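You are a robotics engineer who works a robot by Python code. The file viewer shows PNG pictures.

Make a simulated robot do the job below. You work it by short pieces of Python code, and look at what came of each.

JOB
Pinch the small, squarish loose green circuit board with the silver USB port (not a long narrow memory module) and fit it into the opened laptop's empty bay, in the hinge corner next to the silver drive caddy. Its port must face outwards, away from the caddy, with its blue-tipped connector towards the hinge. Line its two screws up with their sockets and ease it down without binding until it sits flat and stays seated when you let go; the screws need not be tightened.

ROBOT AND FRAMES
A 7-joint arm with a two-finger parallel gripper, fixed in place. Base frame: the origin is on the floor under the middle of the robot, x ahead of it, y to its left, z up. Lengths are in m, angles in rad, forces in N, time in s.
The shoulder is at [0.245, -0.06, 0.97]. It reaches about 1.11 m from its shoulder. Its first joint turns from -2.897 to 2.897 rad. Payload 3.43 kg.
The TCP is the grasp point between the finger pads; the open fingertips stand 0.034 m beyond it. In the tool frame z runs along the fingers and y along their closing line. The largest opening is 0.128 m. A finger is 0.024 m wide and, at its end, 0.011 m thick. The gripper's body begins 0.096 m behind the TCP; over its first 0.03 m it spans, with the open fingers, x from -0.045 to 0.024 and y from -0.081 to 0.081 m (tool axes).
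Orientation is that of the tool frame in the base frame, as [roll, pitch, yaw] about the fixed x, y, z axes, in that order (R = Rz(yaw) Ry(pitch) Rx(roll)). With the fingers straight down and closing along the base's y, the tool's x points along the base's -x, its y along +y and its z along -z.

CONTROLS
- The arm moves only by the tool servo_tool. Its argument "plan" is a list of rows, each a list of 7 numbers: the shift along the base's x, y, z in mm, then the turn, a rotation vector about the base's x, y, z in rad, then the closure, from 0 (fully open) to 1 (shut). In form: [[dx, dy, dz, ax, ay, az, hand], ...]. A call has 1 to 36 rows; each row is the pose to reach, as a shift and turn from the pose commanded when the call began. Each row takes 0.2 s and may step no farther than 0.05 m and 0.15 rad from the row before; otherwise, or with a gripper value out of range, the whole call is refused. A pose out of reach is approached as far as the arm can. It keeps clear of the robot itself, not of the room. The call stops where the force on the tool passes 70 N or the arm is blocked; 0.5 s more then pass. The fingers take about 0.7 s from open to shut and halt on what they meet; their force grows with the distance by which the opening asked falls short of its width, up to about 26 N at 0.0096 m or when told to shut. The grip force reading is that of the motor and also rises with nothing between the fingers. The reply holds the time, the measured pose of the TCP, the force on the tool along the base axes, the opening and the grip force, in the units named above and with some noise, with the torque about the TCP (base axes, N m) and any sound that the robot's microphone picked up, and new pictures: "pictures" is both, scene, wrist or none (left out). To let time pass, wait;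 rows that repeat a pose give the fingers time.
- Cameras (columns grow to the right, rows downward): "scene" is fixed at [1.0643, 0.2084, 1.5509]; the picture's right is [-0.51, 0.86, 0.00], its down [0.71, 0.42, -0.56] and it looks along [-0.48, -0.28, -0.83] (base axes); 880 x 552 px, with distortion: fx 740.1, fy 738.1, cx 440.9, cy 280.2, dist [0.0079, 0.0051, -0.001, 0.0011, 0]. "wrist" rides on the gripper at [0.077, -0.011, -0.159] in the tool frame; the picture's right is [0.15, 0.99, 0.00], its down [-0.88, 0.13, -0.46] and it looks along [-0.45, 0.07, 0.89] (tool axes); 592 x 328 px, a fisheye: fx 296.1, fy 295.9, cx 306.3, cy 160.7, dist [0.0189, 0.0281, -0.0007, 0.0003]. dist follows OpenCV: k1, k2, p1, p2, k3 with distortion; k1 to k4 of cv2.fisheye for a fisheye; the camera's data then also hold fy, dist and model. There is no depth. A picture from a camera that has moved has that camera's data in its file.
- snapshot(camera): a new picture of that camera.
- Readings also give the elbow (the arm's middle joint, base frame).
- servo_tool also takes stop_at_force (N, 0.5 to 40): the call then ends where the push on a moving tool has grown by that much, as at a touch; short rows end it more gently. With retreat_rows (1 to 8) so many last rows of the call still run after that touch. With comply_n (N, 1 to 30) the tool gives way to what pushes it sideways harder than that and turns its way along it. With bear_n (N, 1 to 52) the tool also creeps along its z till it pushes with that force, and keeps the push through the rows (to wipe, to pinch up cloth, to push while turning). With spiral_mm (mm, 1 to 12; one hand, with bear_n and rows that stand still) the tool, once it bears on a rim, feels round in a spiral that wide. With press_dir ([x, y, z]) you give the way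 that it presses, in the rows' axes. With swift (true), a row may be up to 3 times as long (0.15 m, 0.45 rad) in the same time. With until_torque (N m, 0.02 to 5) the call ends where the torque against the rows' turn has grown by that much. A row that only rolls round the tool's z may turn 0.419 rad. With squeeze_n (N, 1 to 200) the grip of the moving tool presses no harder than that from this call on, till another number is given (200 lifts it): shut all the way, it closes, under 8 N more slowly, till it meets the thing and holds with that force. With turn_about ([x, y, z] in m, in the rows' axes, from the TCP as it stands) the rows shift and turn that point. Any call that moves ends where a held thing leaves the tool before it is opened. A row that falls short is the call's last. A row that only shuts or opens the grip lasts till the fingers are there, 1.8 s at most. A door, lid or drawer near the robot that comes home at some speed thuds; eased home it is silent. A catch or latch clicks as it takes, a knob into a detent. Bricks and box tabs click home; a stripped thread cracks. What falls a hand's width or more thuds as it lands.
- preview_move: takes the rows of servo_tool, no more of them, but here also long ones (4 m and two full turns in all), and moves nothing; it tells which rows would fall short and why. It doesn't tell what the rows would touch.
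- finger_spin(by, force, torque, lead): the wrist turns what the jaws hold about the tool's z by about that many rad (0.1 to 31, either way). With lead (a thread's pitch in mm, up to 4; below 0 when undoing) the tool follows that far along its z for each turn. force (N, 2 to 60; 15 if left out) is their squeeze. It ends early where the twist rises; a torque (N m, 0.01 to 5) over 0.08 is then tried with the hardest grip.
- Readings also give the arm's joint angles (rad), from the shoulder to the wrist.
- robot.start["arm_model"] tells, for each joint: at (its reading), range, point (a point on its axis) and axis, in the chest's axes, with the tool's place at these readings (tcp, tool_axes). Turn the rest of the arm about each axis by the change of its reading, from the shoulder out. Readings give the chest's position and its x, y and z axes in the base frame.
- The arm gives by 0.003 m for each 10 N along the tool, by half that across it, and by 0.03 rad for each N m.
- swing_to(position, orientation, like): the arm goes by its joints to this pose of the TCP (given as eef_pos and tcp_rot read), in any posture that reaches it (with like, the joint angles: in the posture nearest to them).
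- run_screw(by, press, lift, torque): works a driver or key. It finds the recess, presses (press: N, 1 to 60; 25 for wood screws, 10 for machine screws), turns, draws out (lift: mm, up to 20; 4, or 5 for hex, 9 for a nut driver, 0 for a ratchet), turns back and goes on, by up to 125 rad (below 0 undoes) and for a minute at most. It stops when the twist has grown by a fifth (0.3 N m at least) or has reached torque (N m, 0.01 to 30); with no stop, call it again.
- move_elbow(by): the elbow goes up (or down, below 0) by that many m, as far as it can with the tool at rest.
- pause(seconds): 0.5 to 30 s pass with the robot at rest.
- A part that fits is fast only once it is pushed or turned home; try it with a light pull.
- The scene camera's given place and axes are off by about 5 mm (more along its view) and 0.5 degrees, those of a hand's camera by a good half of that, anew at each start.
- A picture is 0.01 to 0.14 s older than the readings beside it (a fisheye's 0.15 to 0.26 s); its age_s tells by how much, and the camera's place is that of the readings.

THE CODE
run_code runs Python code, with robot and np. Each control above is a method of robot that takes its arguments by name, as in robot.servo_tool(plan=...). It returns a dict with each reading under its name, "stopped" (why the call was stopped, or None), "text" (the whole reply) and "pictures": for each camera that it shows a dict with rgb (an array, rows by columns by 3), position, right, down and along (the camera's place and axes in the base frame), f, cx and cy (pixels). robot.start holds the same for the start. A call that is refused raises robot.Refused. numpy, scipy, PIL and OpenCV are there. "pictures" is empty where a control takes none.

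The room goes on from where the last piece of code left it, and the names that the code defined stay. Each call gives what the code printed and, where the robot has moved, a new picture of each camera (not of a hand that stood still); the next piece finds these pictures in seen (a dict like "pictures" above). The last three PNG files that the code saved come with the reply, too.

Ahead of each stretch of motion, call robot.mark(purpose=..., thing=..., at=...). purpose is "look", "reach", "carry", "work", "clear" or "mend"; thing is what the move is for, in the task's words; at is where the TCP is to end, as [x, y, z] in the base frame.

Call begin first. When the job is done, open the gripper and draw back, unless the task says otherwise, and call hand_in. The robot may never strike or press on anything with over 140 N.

Request:
begin()

```text
The code runs in /workdir/runs/start0.
time: 0.0
eef_pos: [0.4684, 0.1255, 1.0375]
tcp_rot: [3.141, 0.0, 3.141]
force: [-0.2, -0.1, -0.2]
torque: [0.0, 0.0, 0.01]
opening: 0.1278
grasp_force: 0.1
joint angles: [-0.813, -0.339, -0.045, 2.307, 0.063, 1.162, 0.714]
elbow: [0.1717, -0.1435, 1.4141]
chest position: [0.2584, 0.0001, 0.9663]
chest axes: [[0.9999, 0.0, -0.0136], [0.0, 1.0, 0.0], [0.0136, 0.0, 0.9999]]
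at 0 s; pictures: scene, wrist
```

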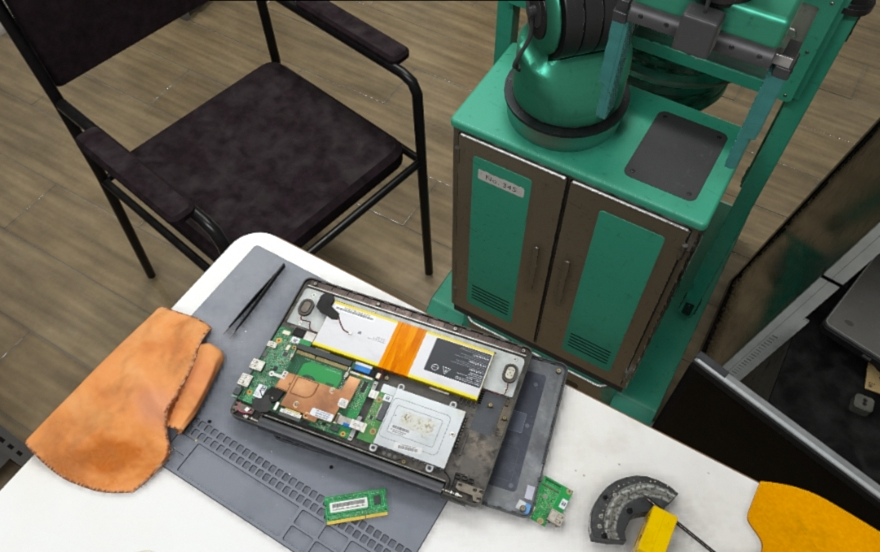

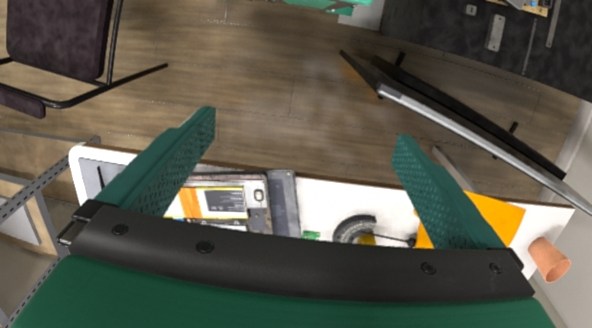

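```python
import cv2, numpy as np
from PIL import Image
from scipy.spatial.transform import Rotation as Rot
print(robot.start.keys())
for k,v in robot.start['pictures'].items():
    print(k,{a:(b if a!='rgb' else b.shape) for a,b in v.items()})
print(robot.start['arm_model'])
def crop(p,box,s,name):
    im=Image.fromarray(p['rgb'] if isinstance(p,dict) else p).crop(box)
    im=im.resize((im.width*s,im.height*s),Image.BICUBIC); im.save(name)
def snap(c):
    r=robot.snapshot(camera=c); return r['pictures'][c]
def avg(c,n=8):
    ps=[snap(c) for i in range(n)]
    p=dict(ps[-1]); p['rgb']=np.clip(np.mean([q['rgb'].astype(float) for q in ps],0)+.5,0,255).astype(np.uint8); return p
S0=avg('scene')
crop(S0,(410,380,610,552),6,'a.png')
crop(S0,(210,250,610,552),3,'b.png')
```

```text
dict_keys(['stopped', 'text', 'time', 'eef_pos', 'tcp_rot', 'force', 'torque', 'opening', 'grasp_force', 'joint angles', 'elbow', 'chest position', 'chest axes', 'pictures', 'arm_model'])
scene {'position': array([1.0643, 0.2084, 1.5509]), 'right': array([-0.5071,  0.8619,  0.    ]), 'down': array([ 0.7132,  0.4197, -0.5614]), 'along': array([-0.4839, -0.2847, -0.8275]), 'f': 740.1, 'cx': 440.9, 'cy': 280.2, 'fy': 738.1, 'dist': array([ 0.0079,  0.0051, -0.001 ,  0.0011,  0.    ]), 'model': 'radial', 'age_s': 0.124, 'rgb': (552, 880, 3)}
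wrist {'position': array([0.3915, 0.1143, 1.1962]), 'right': array([-1.463e-01,  9.892e-01,  2.000e-04]), 'down': array([0.8799, 0.1301, 0.457 ]), 'along': array([ 0.452 ,  0.067 , -0.8895]), 'f': 296.1, 'cx': 306.3, 'cy': 160.7, 'fy': 295.9, 'dist': array([ 0.0189,  0.0281, -0.0007,  0.0003]), 'model': 'fisheye', 'age_s': 0.228, 'rgb': (328, 592, 3)}
{'at': [-0.8128, -0.33842, -0.04503, 2.30733, 0.06196, 1.16187, 0.71384], 'range': [[-2.86234, 2.86234], [-1.46608, 2.05949], [-2.56563, 2.56563], [0.03491, 2.56563], [-1.46608, 1.46608], [-2.00713, 2.00713], [-3.00197, 3.00197]], 'point': [[-0.0112, -0.06, -0.1465], [-0.0133, -0.06, 0.0035], [-0.0462, -0.093, 0.132], [-0.0952, -0.1428, 0.4461], [0.1269, 0.0733, 0.3639], [0.1877, 0.1251, 0.3313], [0.1896, 0.1251, 0.2613]], 'axis': [[0.0136, 0.0, -0.9999], [-0.7261, 0.6875, -0.0099], [-0.2411, -0.2411, 0.9401], [-0.6964, 0.7176, 0.0054], [-0.2754, -0.2602, -0.9254], [-0.654, 0.7563, -0.018], [0.0274, -0.0001, -0.9996]], 'slides': [False, False, False, False, False, False, False], 'tcp': [0.1946, 0.1251, 0.0804], 'tool_axes': [[-0.9996, 0.0006, -0.0274], [0.0006, 1.0, -0.0001], [0.0274, -0.0001, -0.9996]]}
at 0 s; pictures: a.png, b.png
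```

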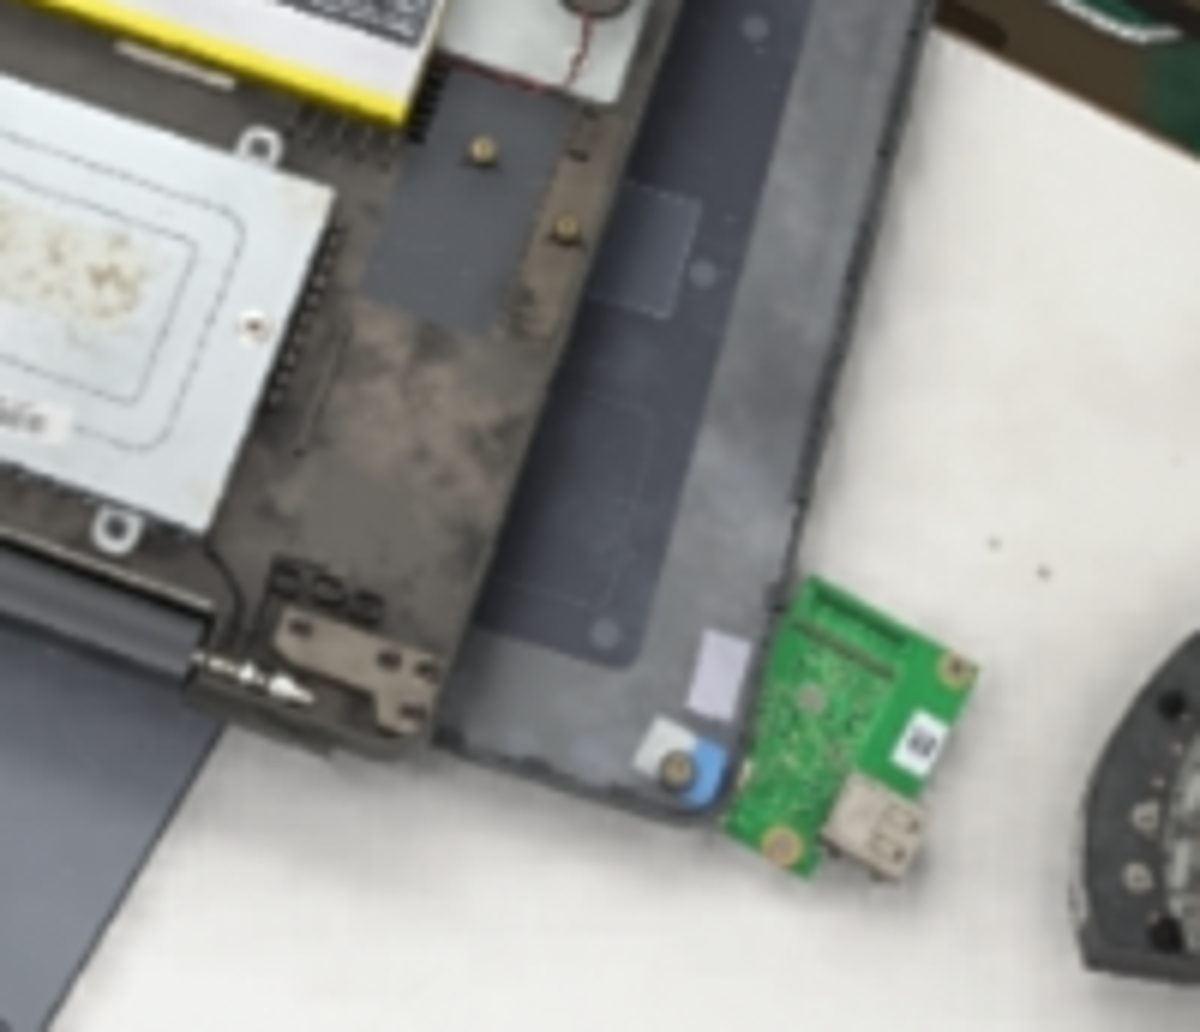

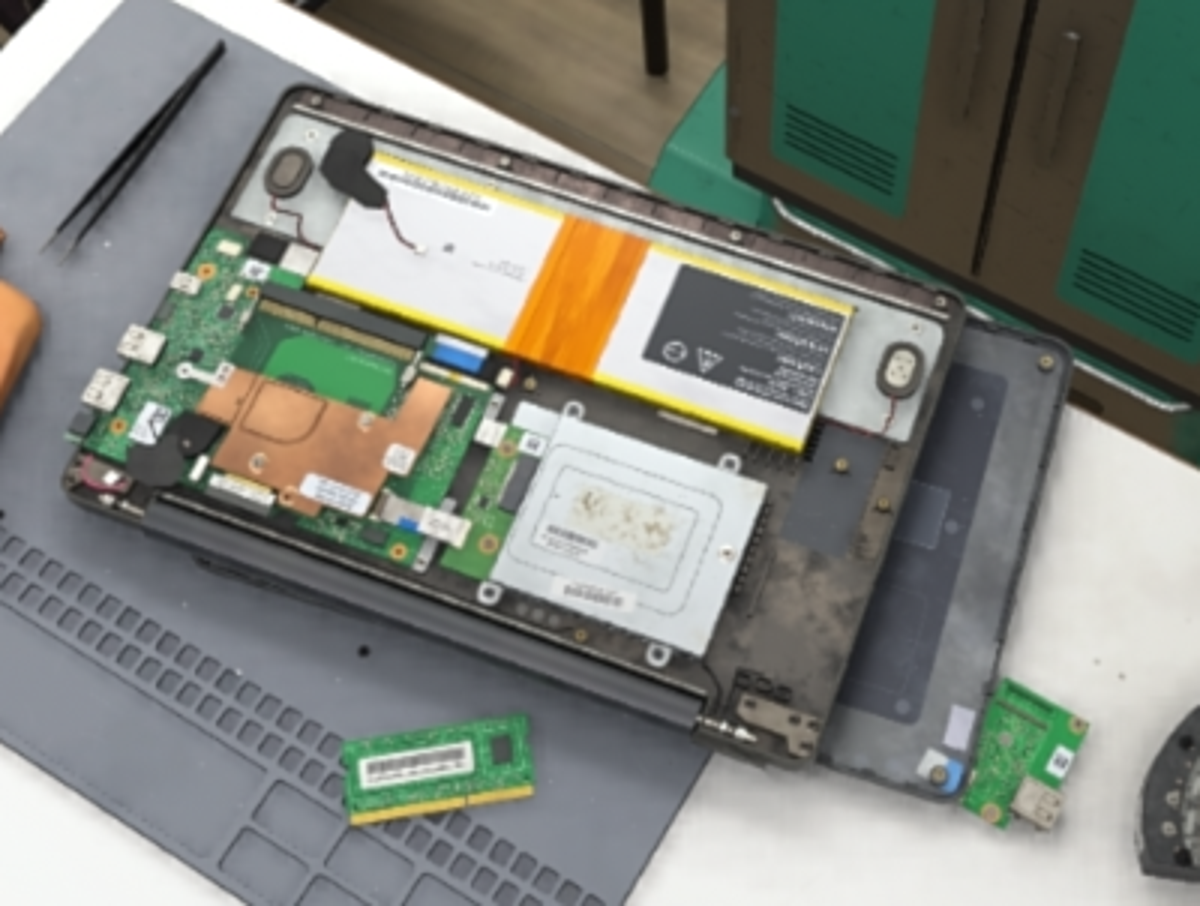

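```python
def K(p): return np.array([[p['f'],0,p['cx']],[0,p['fy'],p['cy']],[0,0,1.]])
def Rc(p):
    M=np.array([p['right'],p['down'],p['along']]).T
    u,s,vt=np.linalg.svd(M); return u@vt
def ray(p,uv):
    pt=np.array(uv,float).reshape(-1,1,2)
    if p['model']=='fisheye': n=cv2.fisheye.undistortPoints(pt,K(p),np.array(p['dist'],float))
    else: n=cv2.undistortPoints(pt,K(p),np.array(p['dist'],float))
    d=np.c_[n.reshape(-1,2),np.ones(len(pt))]@Rc(p).T
    d/=np.linalg.norm(d,axis=1)[:,None]
    return d[0] if np.ndim(uv)==1 else d
def proj(p,X):
    X=np.array(X,float); c=(X.reshape(-1,3)-p['position'])@Rc(p)
    if p['model']=='fisheye':
        r=np.hypot(c[:,0],c[:,1]); th=np.arctan2(r,c[:,2]); k=p['dist']
        td=th*(1+k[0]*th**2+k[1]*th**4+k[2]*th**6+k[3]*th**8); s=td/np.maximum(r,1e-12)
        uv=np.c_[p['f']*c[:,0]*s+p['cx'],p['fy']*c[:,1]*s+p['cy']]
    else:
        x=c[:,0]/c[:,2];y=c[:,1]/c[:,2];k1,k2,p1,p2,k3=p['dist'];r2=x*x+y*y;m=1+k1*r2+k2*r2**2+k3*r2**3
        uv=np.c_[p['f']*(x*m+2*p1*x*y+p2*(r2+2*x*x))+p['cx'],p['fy']*(y*m+p1*(r2+2*y*y)+2*p2*x*y)+p['cy']]
    return uv[0] if X.ndim==1 else uv
def onz(p,uv,z):
    d=ray(p,uv); t=(z-p['position'][2])/d[...,2]
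    return p['position']+d*np.array(t)[...,None]
def tri(obs):
    A=np.zeros((3,3));b=np.zeros(3)
    for p,uv in obs:
        d=ray(p,uv);M=np.eye(3)-np.outer(d,d);A+=M;b+=M@p['position']
    X=np.linalg.solve(A,b)
    return X,[np.round(proj(p,X)-uv,1) for p,uv in obs]
np.set_printoptions(precision=4,suppress=True)
W0=avg('wrist')
crop(W0,(170,150,430,270),5,'a.png')
crop(S0,(520,465,590,540),14,'b.png')
```

```text
at 0 s; pictures: a.png, b.png
```

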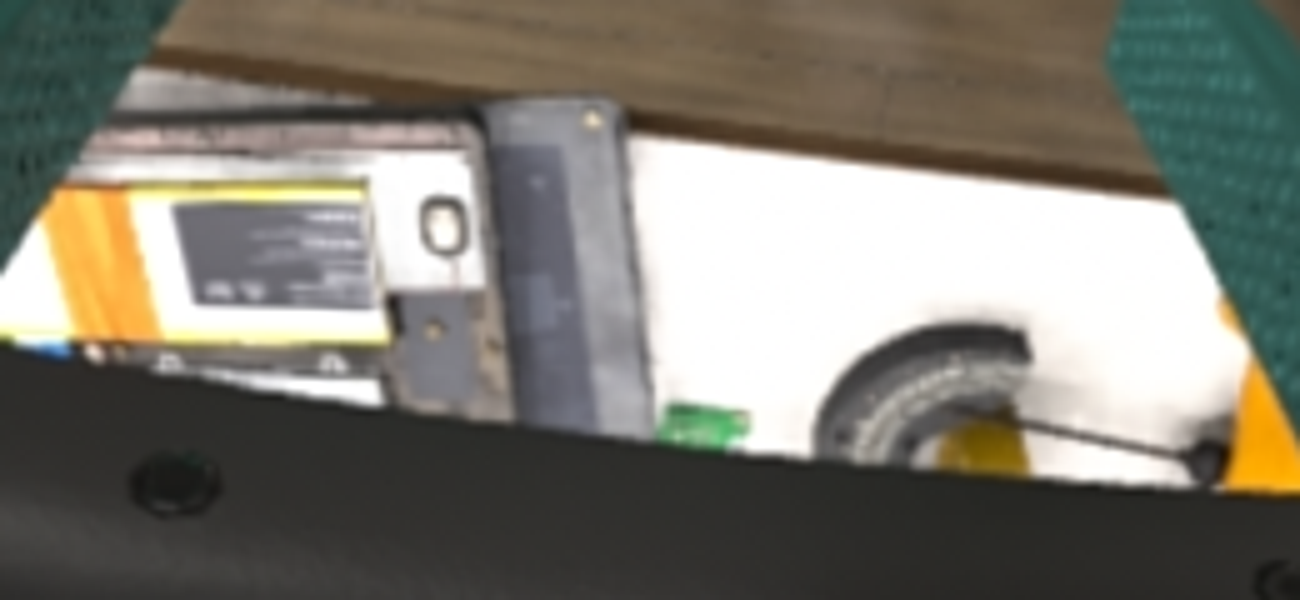

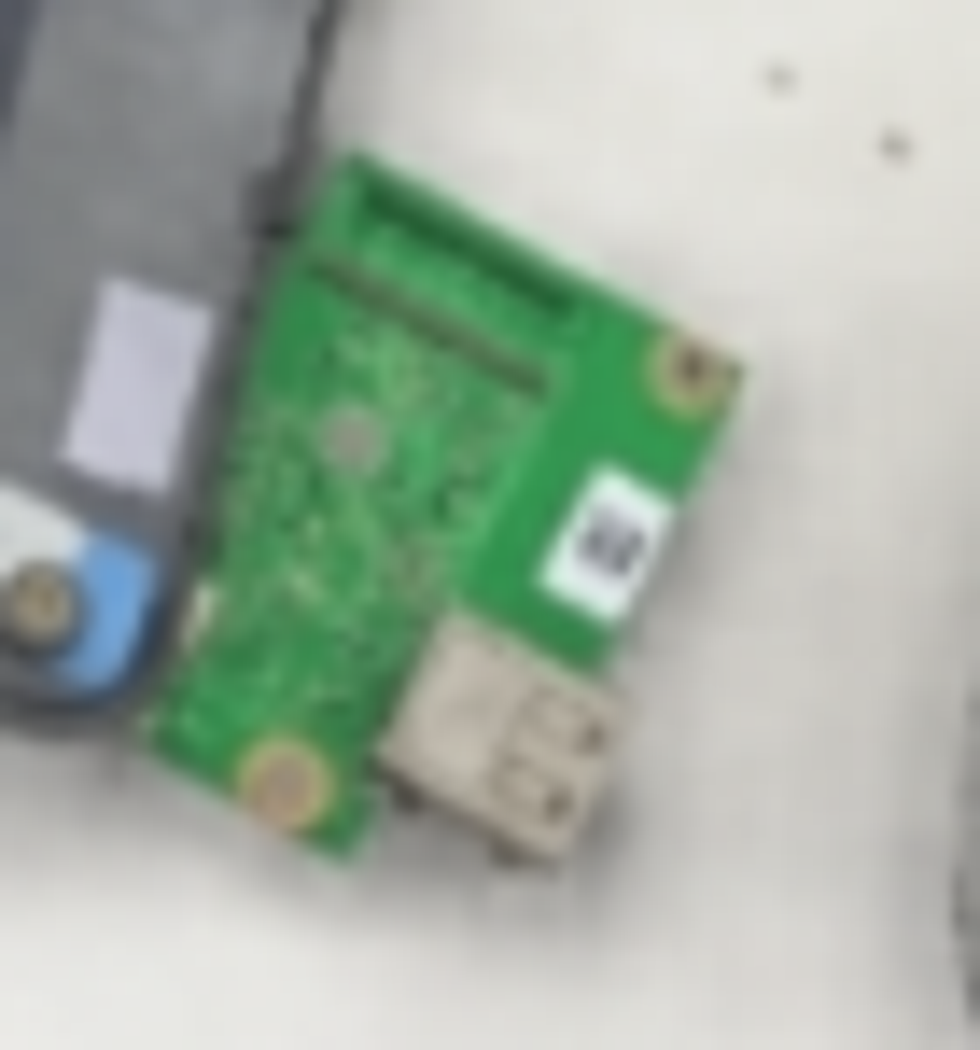

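```python
def c2(box,s,x,y): return np.array([box[0]+(x+.5)/s-.5,box[1]+(y+.5)/s-.5])
A=lambda x,y:c2((410,380),6,x,y); B=lambda x,y:c2((210,250),3,x,y); Wc=lambda x,y:c2((170,150),5,x,y); C=lambda x,y:c2((520,465),14,x,y)
for n,s,w in [('post1',A(482,150),Wc(434,329)),('coverscrew',B(1046,361),Wc(591,119)),('speaker',B(901,367),Wc(444,226)),('boardcorner',C(350,148),Wc(667,404)),('boardcorner2',C(748,368),Wc(750,412)),('label',B(682,264),Wc(173,205)),('label2',B(642,357),Wc(195,304))]:
    print(n,*tri([(S0,s),(W0,w)]))
```

```text
post1 [0.7295 0.0746 0.7737] [array([-1.2, -0.6]), array([0.9, 0. ])]
coverscrew [0.6422 0.1212 0.7588] [array([-1.2, -0.5]), array([0.9, 0. ])]
speaker [0.6821 0.0756 0.7759] [array([-1.1, -0.6]), array([0.8, 0. ])]
boardcorner [0.766  0.1641 0.7566] [array([-0.7, -0.3]), array([0.4, 0. ])]
boardcorner2 [0.7661 0.1976 0.7558] [array([-1.4, -0.5]), array([0.8, 0. ])]
label [ 0.6871 -0.0203  0.7794] [array([-1. , -0.7]), array([ 0.8, -0. ])]
label2 [ 0.7303 -0.0133  0.7783] [array([-1.4, -1. ]), array([ 1.1, -0. ])]
at 0 s; pictures: none, as the robot has not moved
```

```python
def ortho(p,x0,x1,y0,y1,z,res,name=None,grid=0.01,marks=()):
    xs=np.arange(x0,x1,res);ys=np.arange(y0,y1,res)
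    X,Y=np.meshgrid(xs,ys,indexing='ij')
    uv=proj(p,np.c_[X.ravel(),Y.ravel(),np.full(X.size,z)]).reshape(len(xs),len(ys),2).astype(np.float32)
    im=cv2.remap(p['rgb'],uv[...,0],uv[...,1],cv2.INTER_CUBIC)
    if grid:
        for x in np.arange(np.ceil(x0/grid-1e-6)*grid,x1,grid):
            r=int(round((x-x0)/res)); cv2.putText(im,'%d'%round(x*1000),(0,r-2),0,.4,(255,0,0),1)
            for y in np.arange(np.ceil(y0/grid-1e-6)*grid,y1,grid):
                c=int(round((y-y0)/res)); cv2.drawMarker(im,(c,r),(255,0,0),cv2.MARKER_CROSS,5,1)
        for y in np.arange(np.ceil(y0/grid-1e-6)*grid,y1,grid):
            c=int(round((y-y0)/res)); cv2.putText(im,'%d'%round(y*1000),(c-10,12),0,.4,(255,0,0),1)
    for m in marks:
        cv2.drawMarker(im,(int(round((m[1]-y0)/res)),int(round((m[0]-x0)/res))),(0,255,255),cv2.MARKER_TILTED_CROSS,9,1)
    if name: Image.fromarray(im).save(name)
    return im
ortho(S0,.74,.85,.11,.25,.755,.00013,'a.png');
ortho(S0,.69,.88,.0,.17,.772,.00018,'b.png');
```

```text
at 0 s; pictures: a.png, b.png
```

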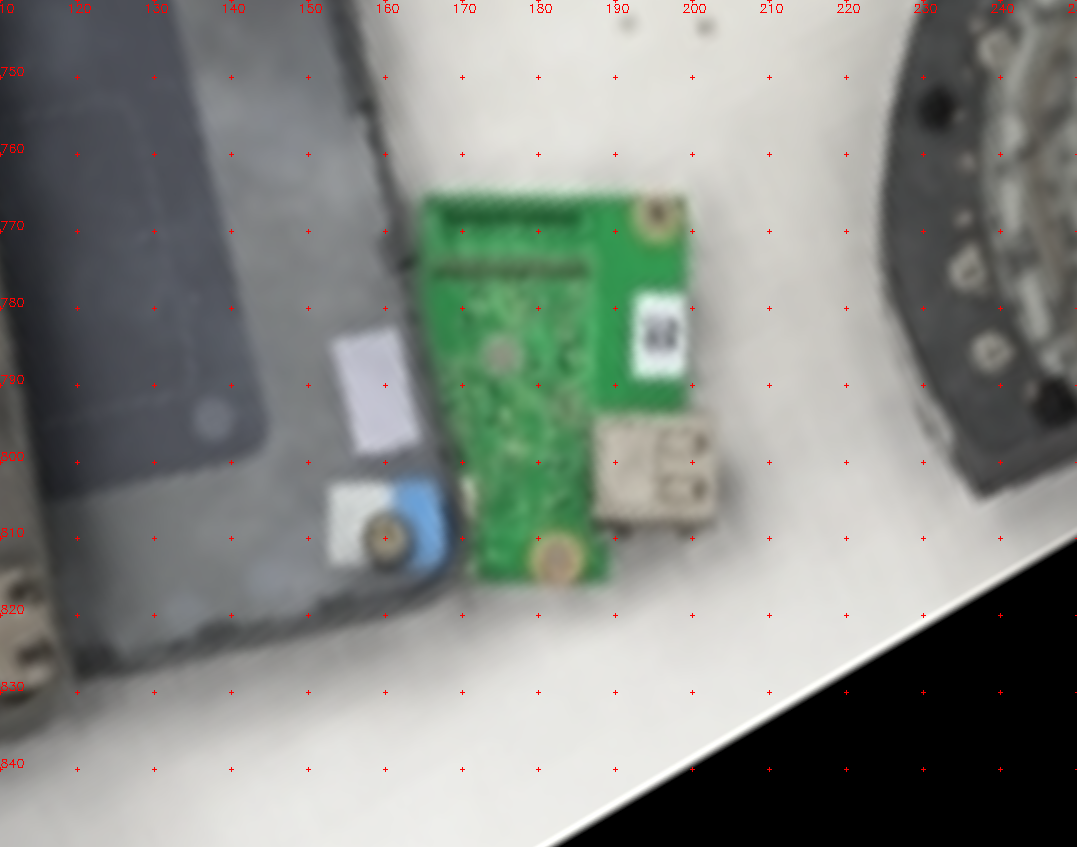

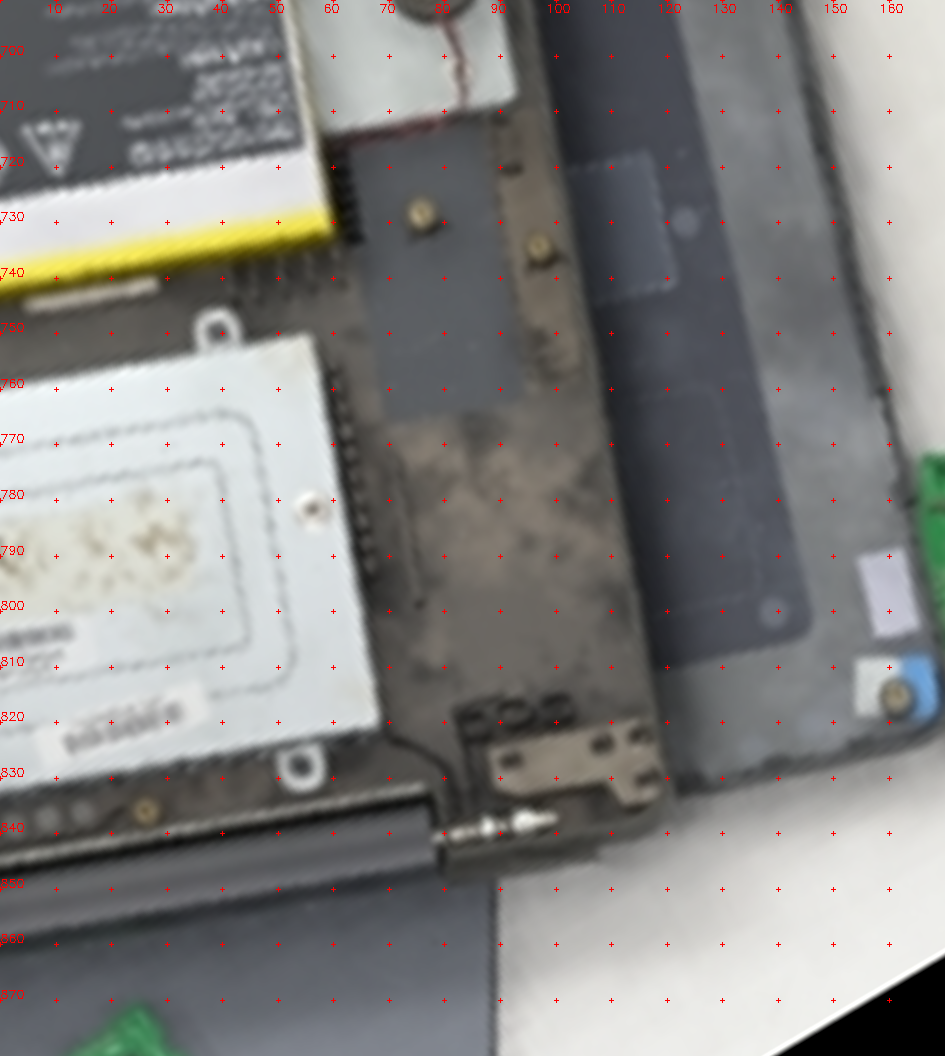

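```python
R0=Rot.from_euler('xyz',[np.pi,0,np.pi])
cmd={'p':np.array(robot.start['eef_pos'],float),'R':Rot.from_euler('xyz',robot.start['tcp_rot']),'h':0.0}
def Ryaw(deg): return Rot.from_euler('z',deg,degrees=True)*R0
def show(r):
    print({k:r.get(k) for k in ['stopped','time','eef_pos','tcp_rot','force','torque','opening','grasp_force']})
def plan_to(p,R=None,h=None,n=None,vmax=0.035):
    p=np.array(p,float); R=cmd['R'] if R is None else R; h=cmd['h'] if h is None else h
    d=p-cmd['p']; rv=(R*cmd['R'].inv()).as_rotvec()
    if n is None: n=int(max(3,np.ceil(1.5*np.linalg.norm(d)/vmax),np.ceil(1.5*np.linalg.norm(rv)/0.12)))
    rows=[]
    for i in range(1,n+1):
        t=i/n; s=3*t*t-2*t**3
        rows.append([*(d*s*1000),*(rv*s),cmd['h']+(h-cmd['h'])*s])
    return [[float(v) for v in r] for r in rows],p,R,h
def go(p,R=None,h=None,n=None,vmax=0.035,**kw):
    rows,p,R,h=plan_to(p,R,h,n,vmax)
    r=robot.servo_tool(plan=rows,**kw)
    cmd.update(p=p,R=R,h=h)
    if r['stopped']: print(r['text'])
    show(r); return r
robot.mark(purpose='reach',thing='small green circuit board with the USB port',at=[0.765,0.125,0.845])
r=go([0.765,0.125,0.845],R0,vmax=0.045)
W1=avg('wrist',12); S1=avg('scene',4); r1=r
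crop(W1,(200,70,440,250),5,'a.png')
ortho(W1,.69,.88,.03,.22,.772,.00018,'b.png');
```

```text
{'stopped': None, 'time': 3.5, 'eef_pos': [0.7645, 0.1235, 0.8472], 'tcp_rot': [3.141, 0.0, 3.141], 'force': [-0.7, -0.6, 0.5], 'torque': [-0.01, 0.02, -0.01], 'opening': 0.1278, 'grasp_force': 0.0}
at 4 s; pictures: scene, wrist, a.png, b.png
```

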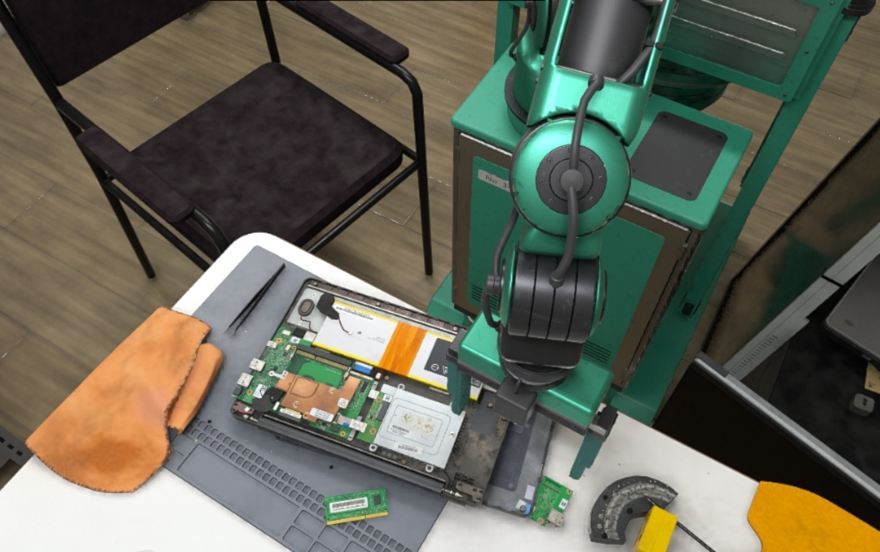

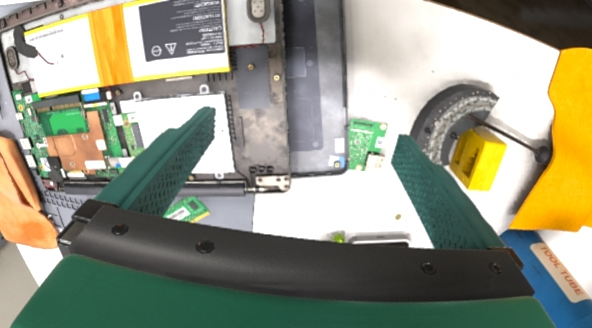

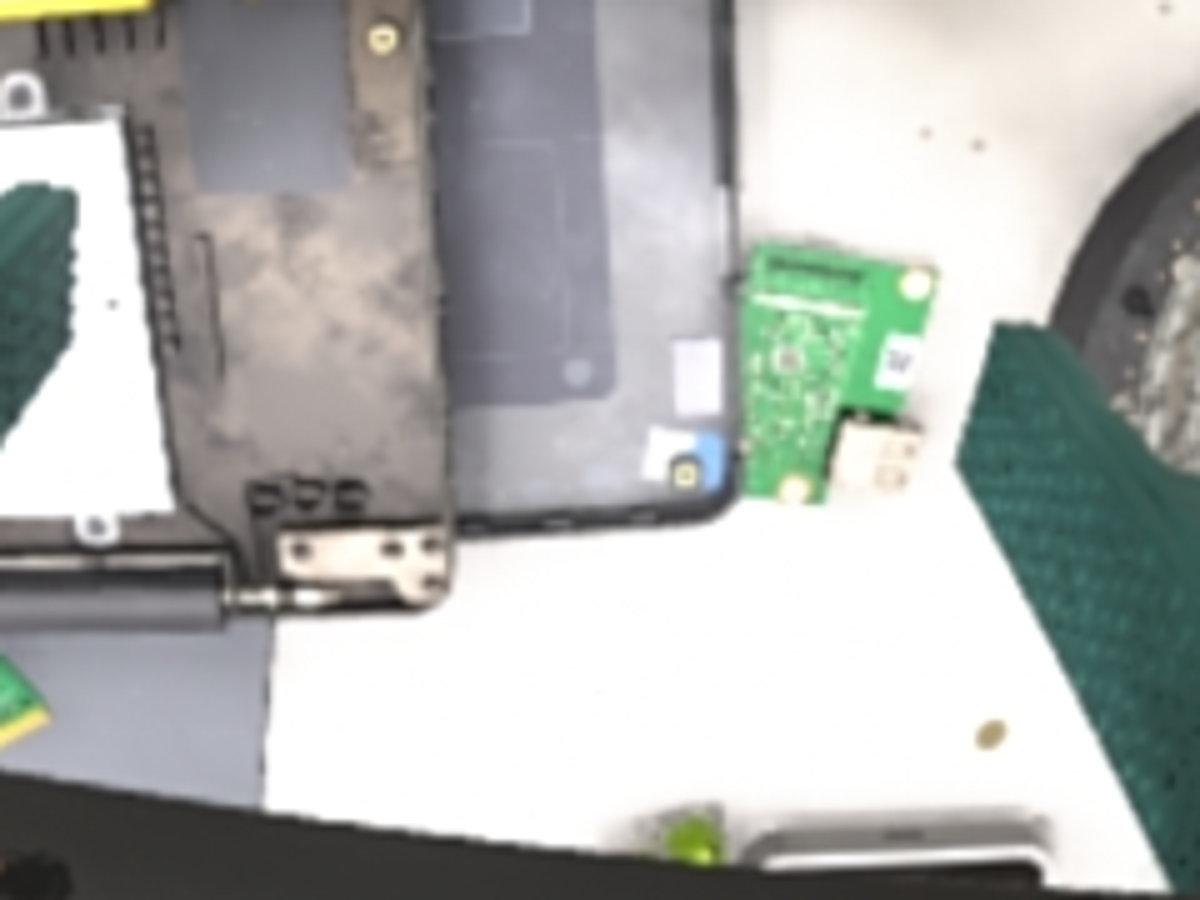

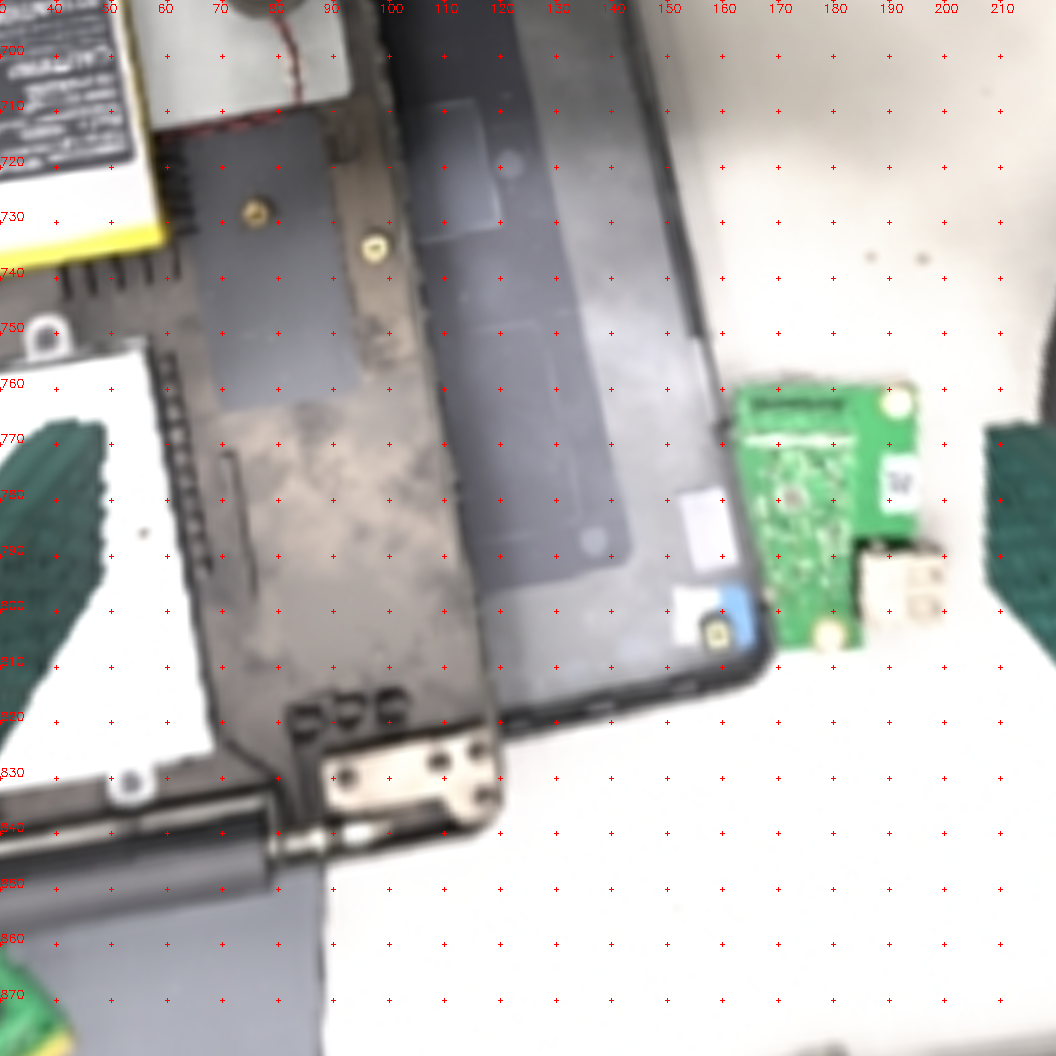

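```python
def avgf(c,n=24):
    ps=[snap(c) for i in range(n)]
    p=dict(ps[-1]); F=np.mean([q['rgb'].astype(np.float32) for q in ps],0); p['F']=F
    for k in ['position','right','down','along']: p[k]=np.mean([q[k] for q in ps],0)
    p['rgb']=np.clip(F+.5,0,255).astype(np.uint8); return p
W1=avgf('wrist',40); S1=avgf('scene',30)
def orthoF(p,o,ang,u0,u1,v0,v1,z,res,interp=cv2.INTER_LANCZOS4):
    us=np.arange(u0,u1,res);vs=np.arange(v0,v1,res);U,V=np.meshgrid(us,vs,indexing='ij')
    c,s=np.cos(np.radians(ang)),np.sin(np.radians(ang))
    X=o[0]+c*U-s*V;Y=o[1]+s*U+c*V
    uv=proj(p,np.c_[X.ravel(),Y.ravel(),np.full(X.size,z)]).reshape(*U.shape,2).astype(np.float32)
    return cv2.remap(p.get('F',p['rgb'].astype(np.float32)),uv[...,0],uv[...,1],interp)
def st(F,lo,hi): return np.clip((F-lo)/(hi-lo)*255,0,255).astype(np.uint8)
a=orthoF(W1,(.715,.063),10,-.008,.125,-.012,.045,.770,.00012)
b=orthoF(S1,(.715,.063),10,-.008,.125,-.012,.045,.770,.00012)
c=orthoF(S0,(.715,.063),10,-.008,.125,-.012,.045,.770,.00012)
Image.fromarray(np.hstack([st(a,50,210),st(b,30,140),st(c,30,140)])).save('a.png')
print(W1['position'])
```

```text
[0.687  0.1142 1.0042]
at 4 s; pictures: a.png
```

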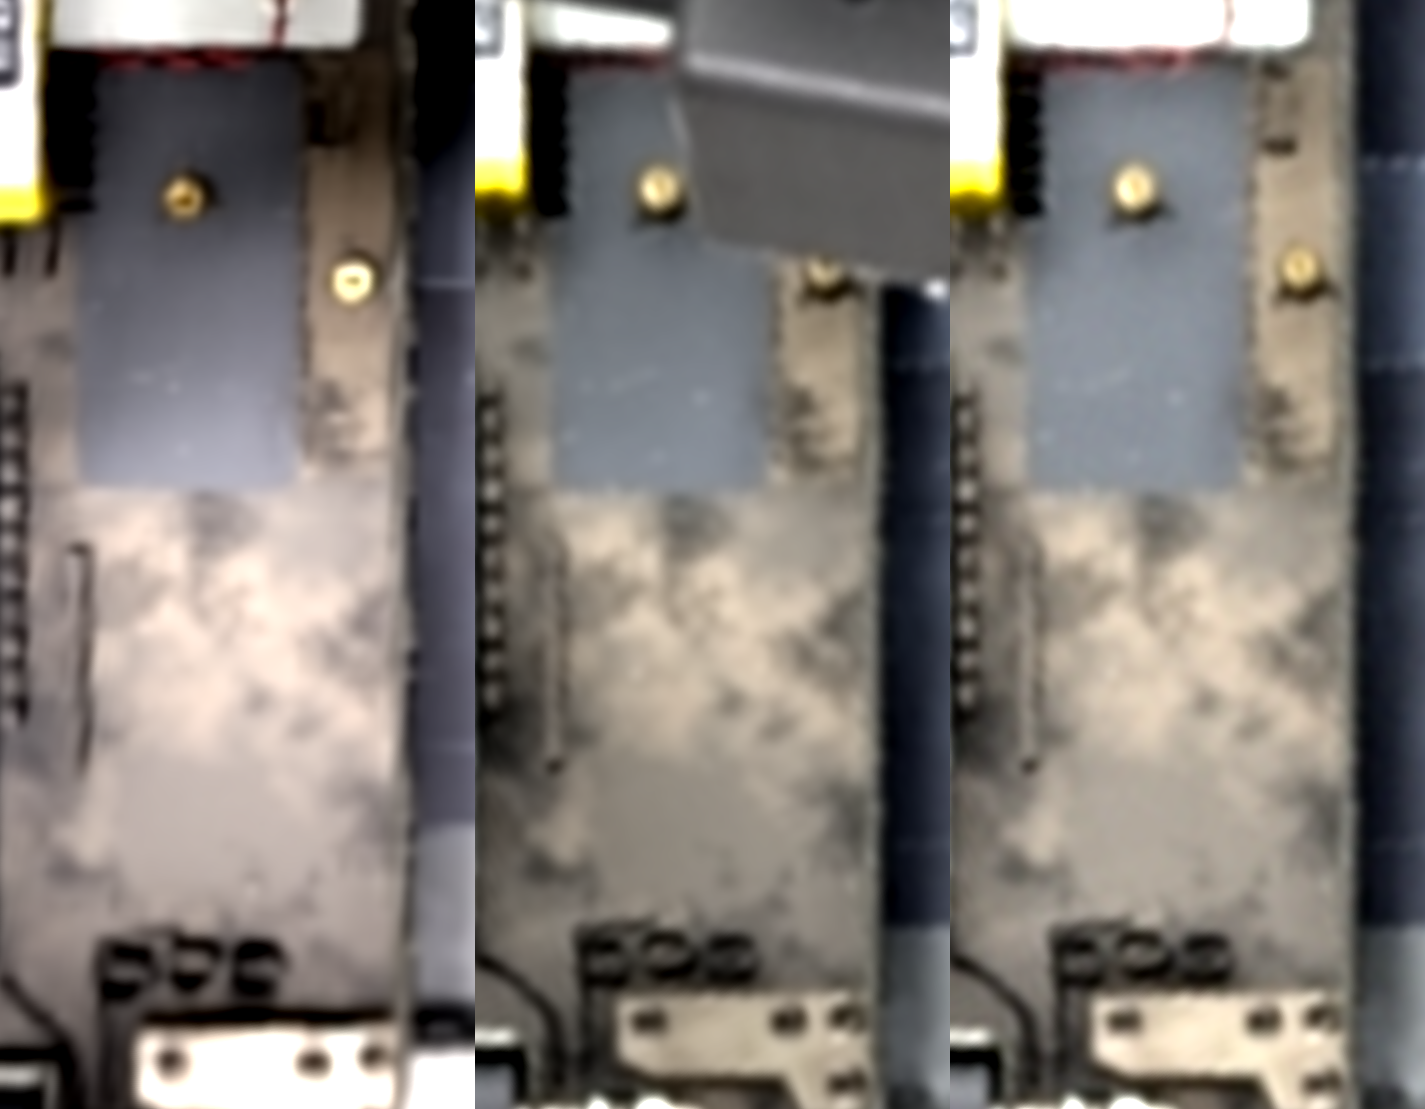

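```python
def hp(F,s1,g):
    G=F.mean(2); return np.clip(128+g*(G-cv2.GaussianBlur(G,(0,0),s1))/cv2.GaussianBlur(G,(0,0),s1),0,255).astype(np.uint8)
a=orthoF(W1,(.715,.063),10,.04,.115,-.010,.042,.770,.00008)
b=orthoF(S1,(.715,.063),10,.04,.115,-.010,.042,.770,.00008)
Image.fromarray(np.hstack([hp(a,18,1200),hp(b,22,1200)])).save('a.png')
a=orthoF(W1,(.7655,.165),0,-.006,.058,-.018,.042,.757,.00008)
b=orthoF(S1,(.7655,.165),0,-.006,.058,-.018,.042,.757,.00008)
Image.fromarray(np.hstack([st(a,40,255),st(b,0,230)])).save('b.png')
```

```text
at 4 s; pictures: a.png, b.png
```

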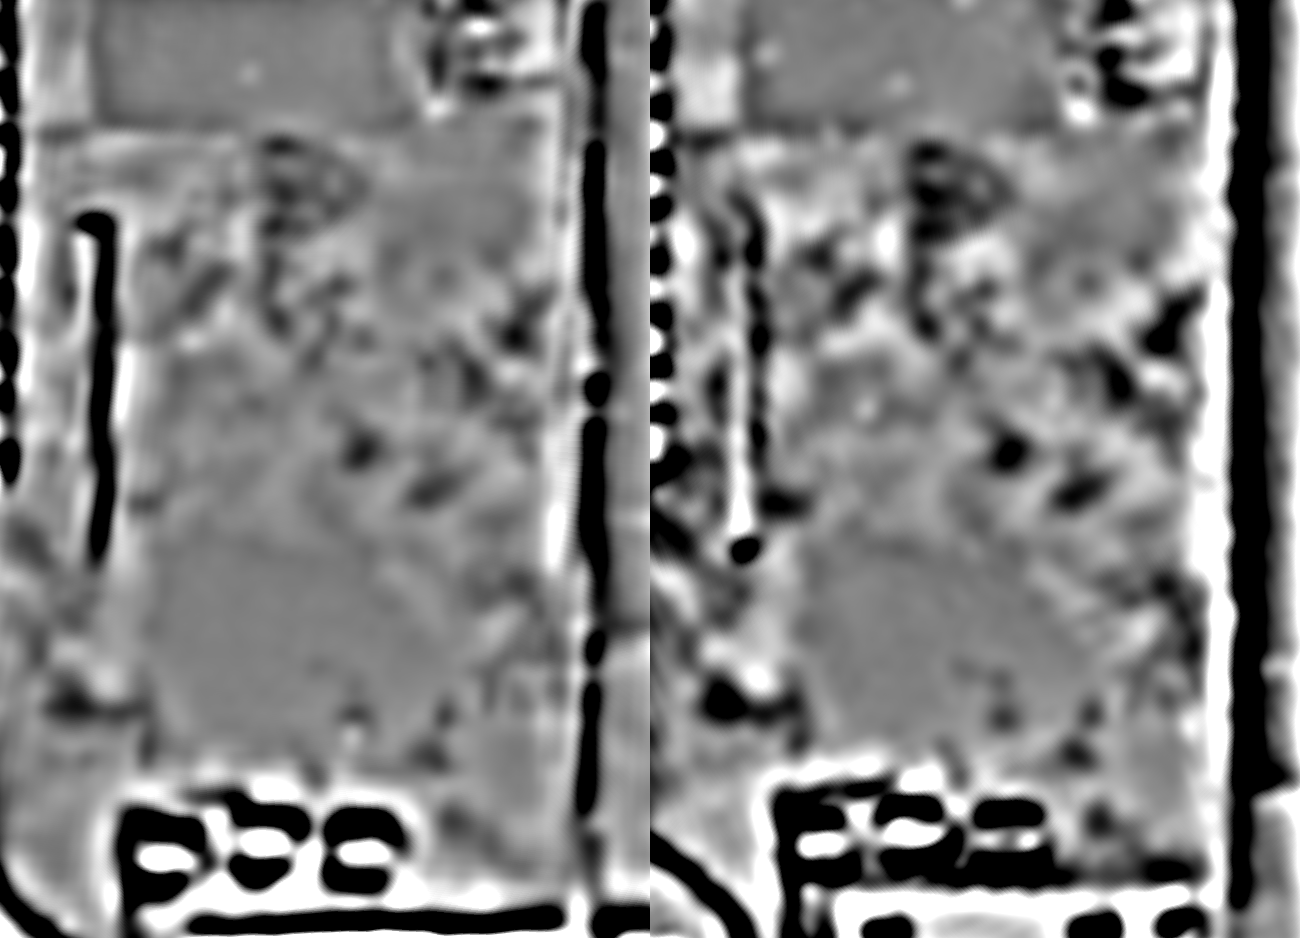

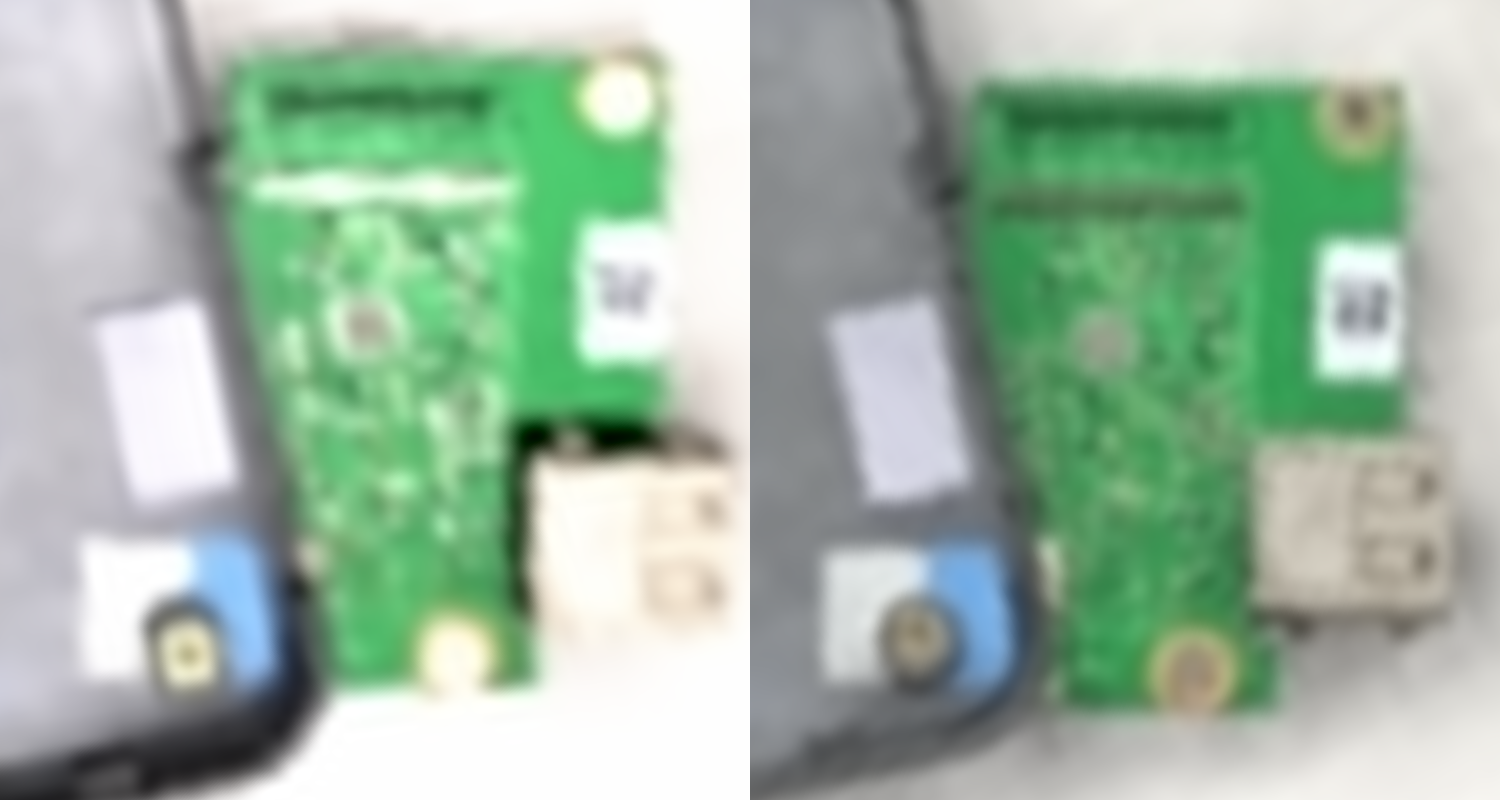

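```python
rows,_,_,_=plan_to([0.785,0.135,0.826],Ryaw(90))
print(robot.preview_move(plan=rows)['text'])
robot.mark(purpose='reach',thing='small green circuit board with the USB port',at=[0.785,0.135,0.826])
r2=go([0.785,0.135,0.826],Ryaw(90))
print(r2['joint angles'])
W2=avgf('wrist',40); S2=avgf('scene',6)
print(robot.snapshot(camera='wrist')['text'])
a=orthoF(W2,(.715,.063),10,.04,.115,-.010,.042,.770,.00008)
Image.fromarray(np.hstack([st(a,50,220),np.dstack([hp(a,18,1200)]*3)])).save('a.png')
a=orthoF(W2,(.7655,.165),0,-.008,.058,-.020,.046,.755,.00008)
Image.fromarray(st(a,0,255)).save('b.png')
```

```text
every row is in reach
{'stopped': None, 'time': 7.7, 'eef_pos': [0.7829, 0.1337, 0.8282], 'tcp_rot': [3.14, -0.005, -1.572], 'force': [-0.1, -0.1, -0.4], 'torque': [-0.03, 0.01, 0.02], 'opening': 0.1278, 'grasp_force': 0.0}
[-0.67, 0.525, -0.468, 1.89, -0.302, 0.738, -1.1]
taken
at 8 s; pictures: scene, wrist, a.png, b.png
```

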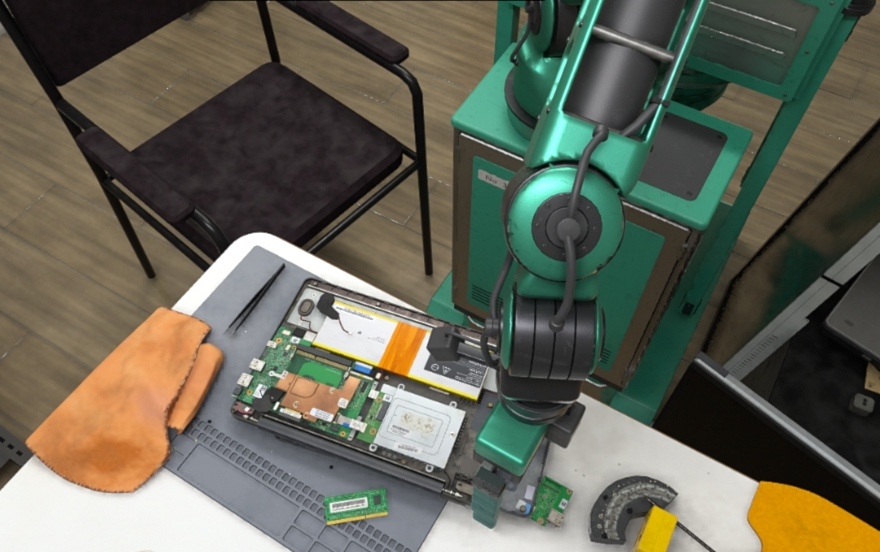

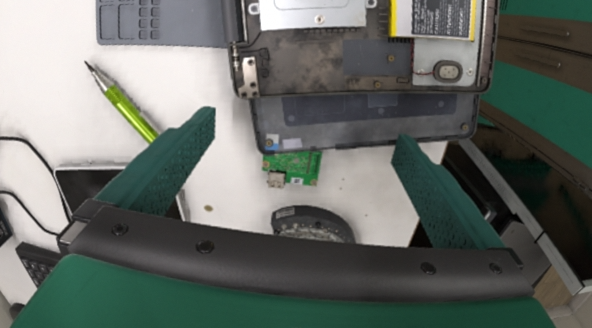

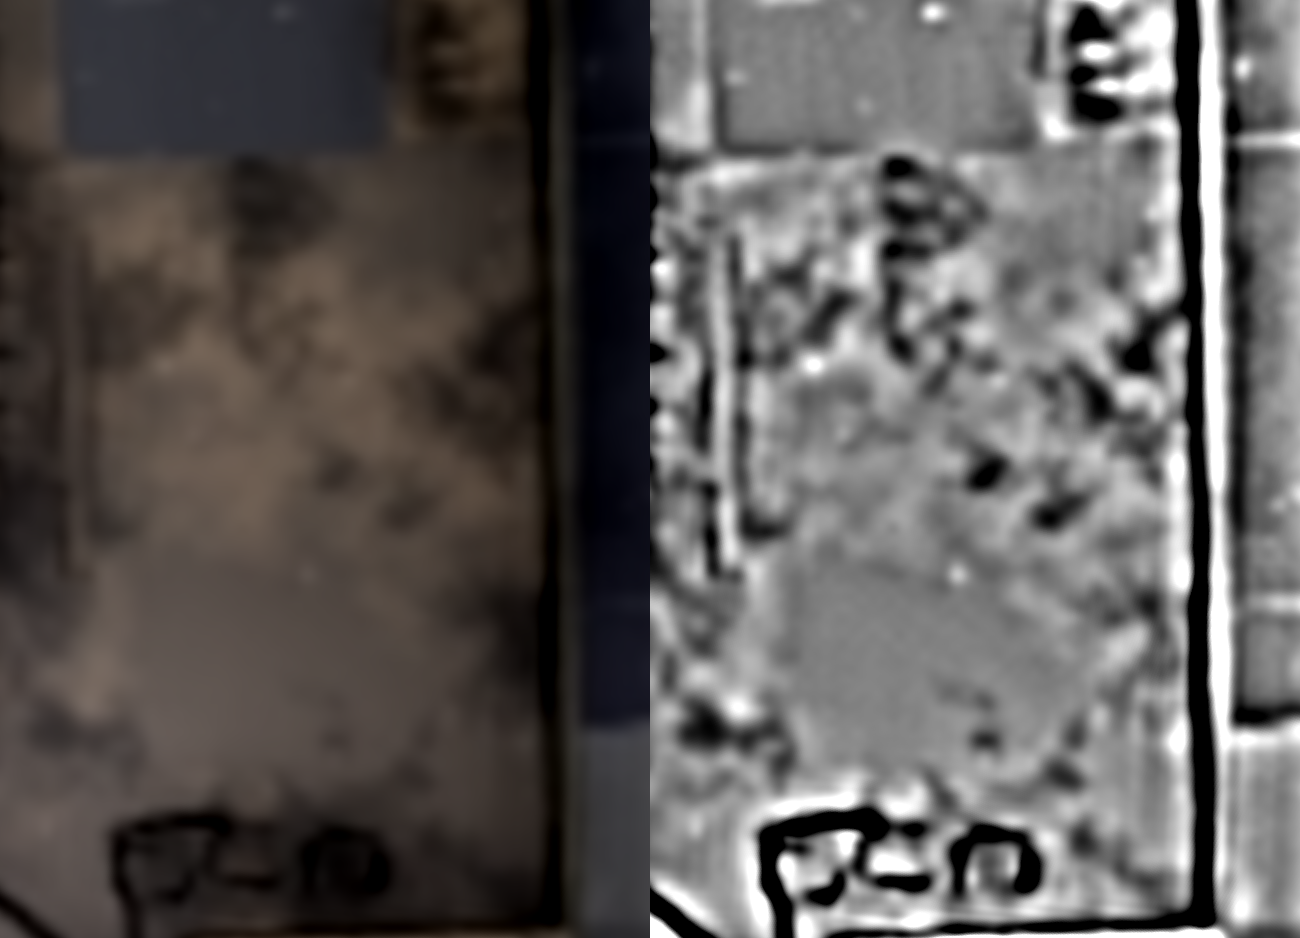

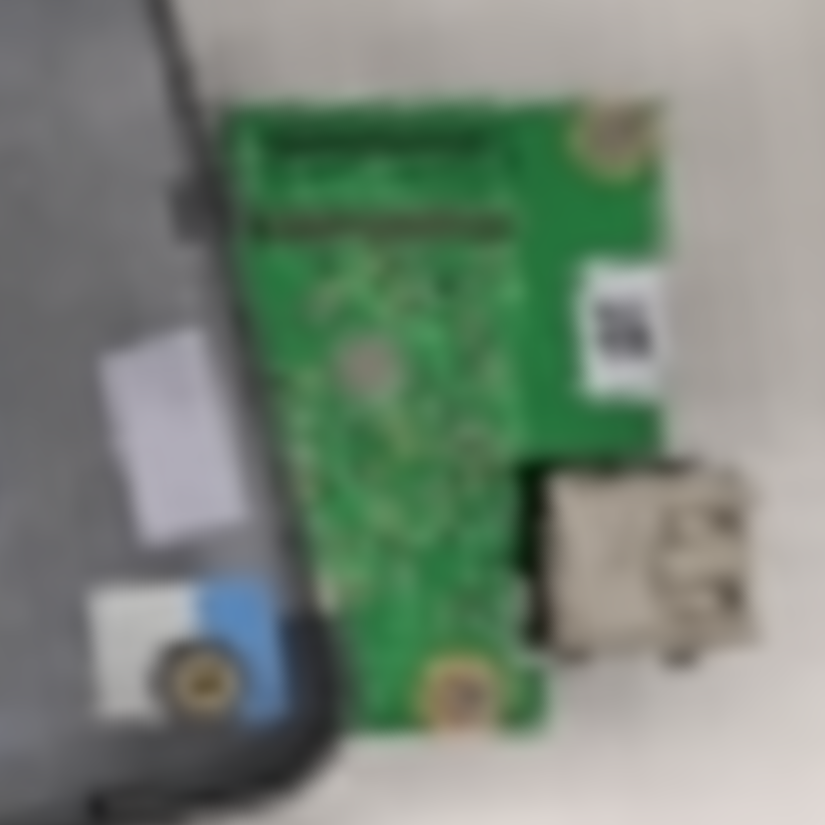

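```python
Sx=dict(S1); 
a=orthoF(W1,(.70,.0),0,0,.16,0,.24,.770,.0004)
b=orthoF(W2,(.70,.0),0,0,.16,0,.24,.770,.0004)
c=orthoF(S0,(.70,.0),0,0,.16,0,.24,.770,.0004)
Image.fromarray(np.vstack([np.hstack([st(a,0,255),st(b,0,200)]),np.hstack([st(c,0,230),st(c,0,230)*0])])).save('a.png')
crop(st(W2['F'],20,150),(220,20,420,110),7,'b.png')
crop(st(W1['F'],20,230),(215,55,305,200),7,'c.png')
```

```text
at 8 s; pictures: a.png, b.png, c.png
```

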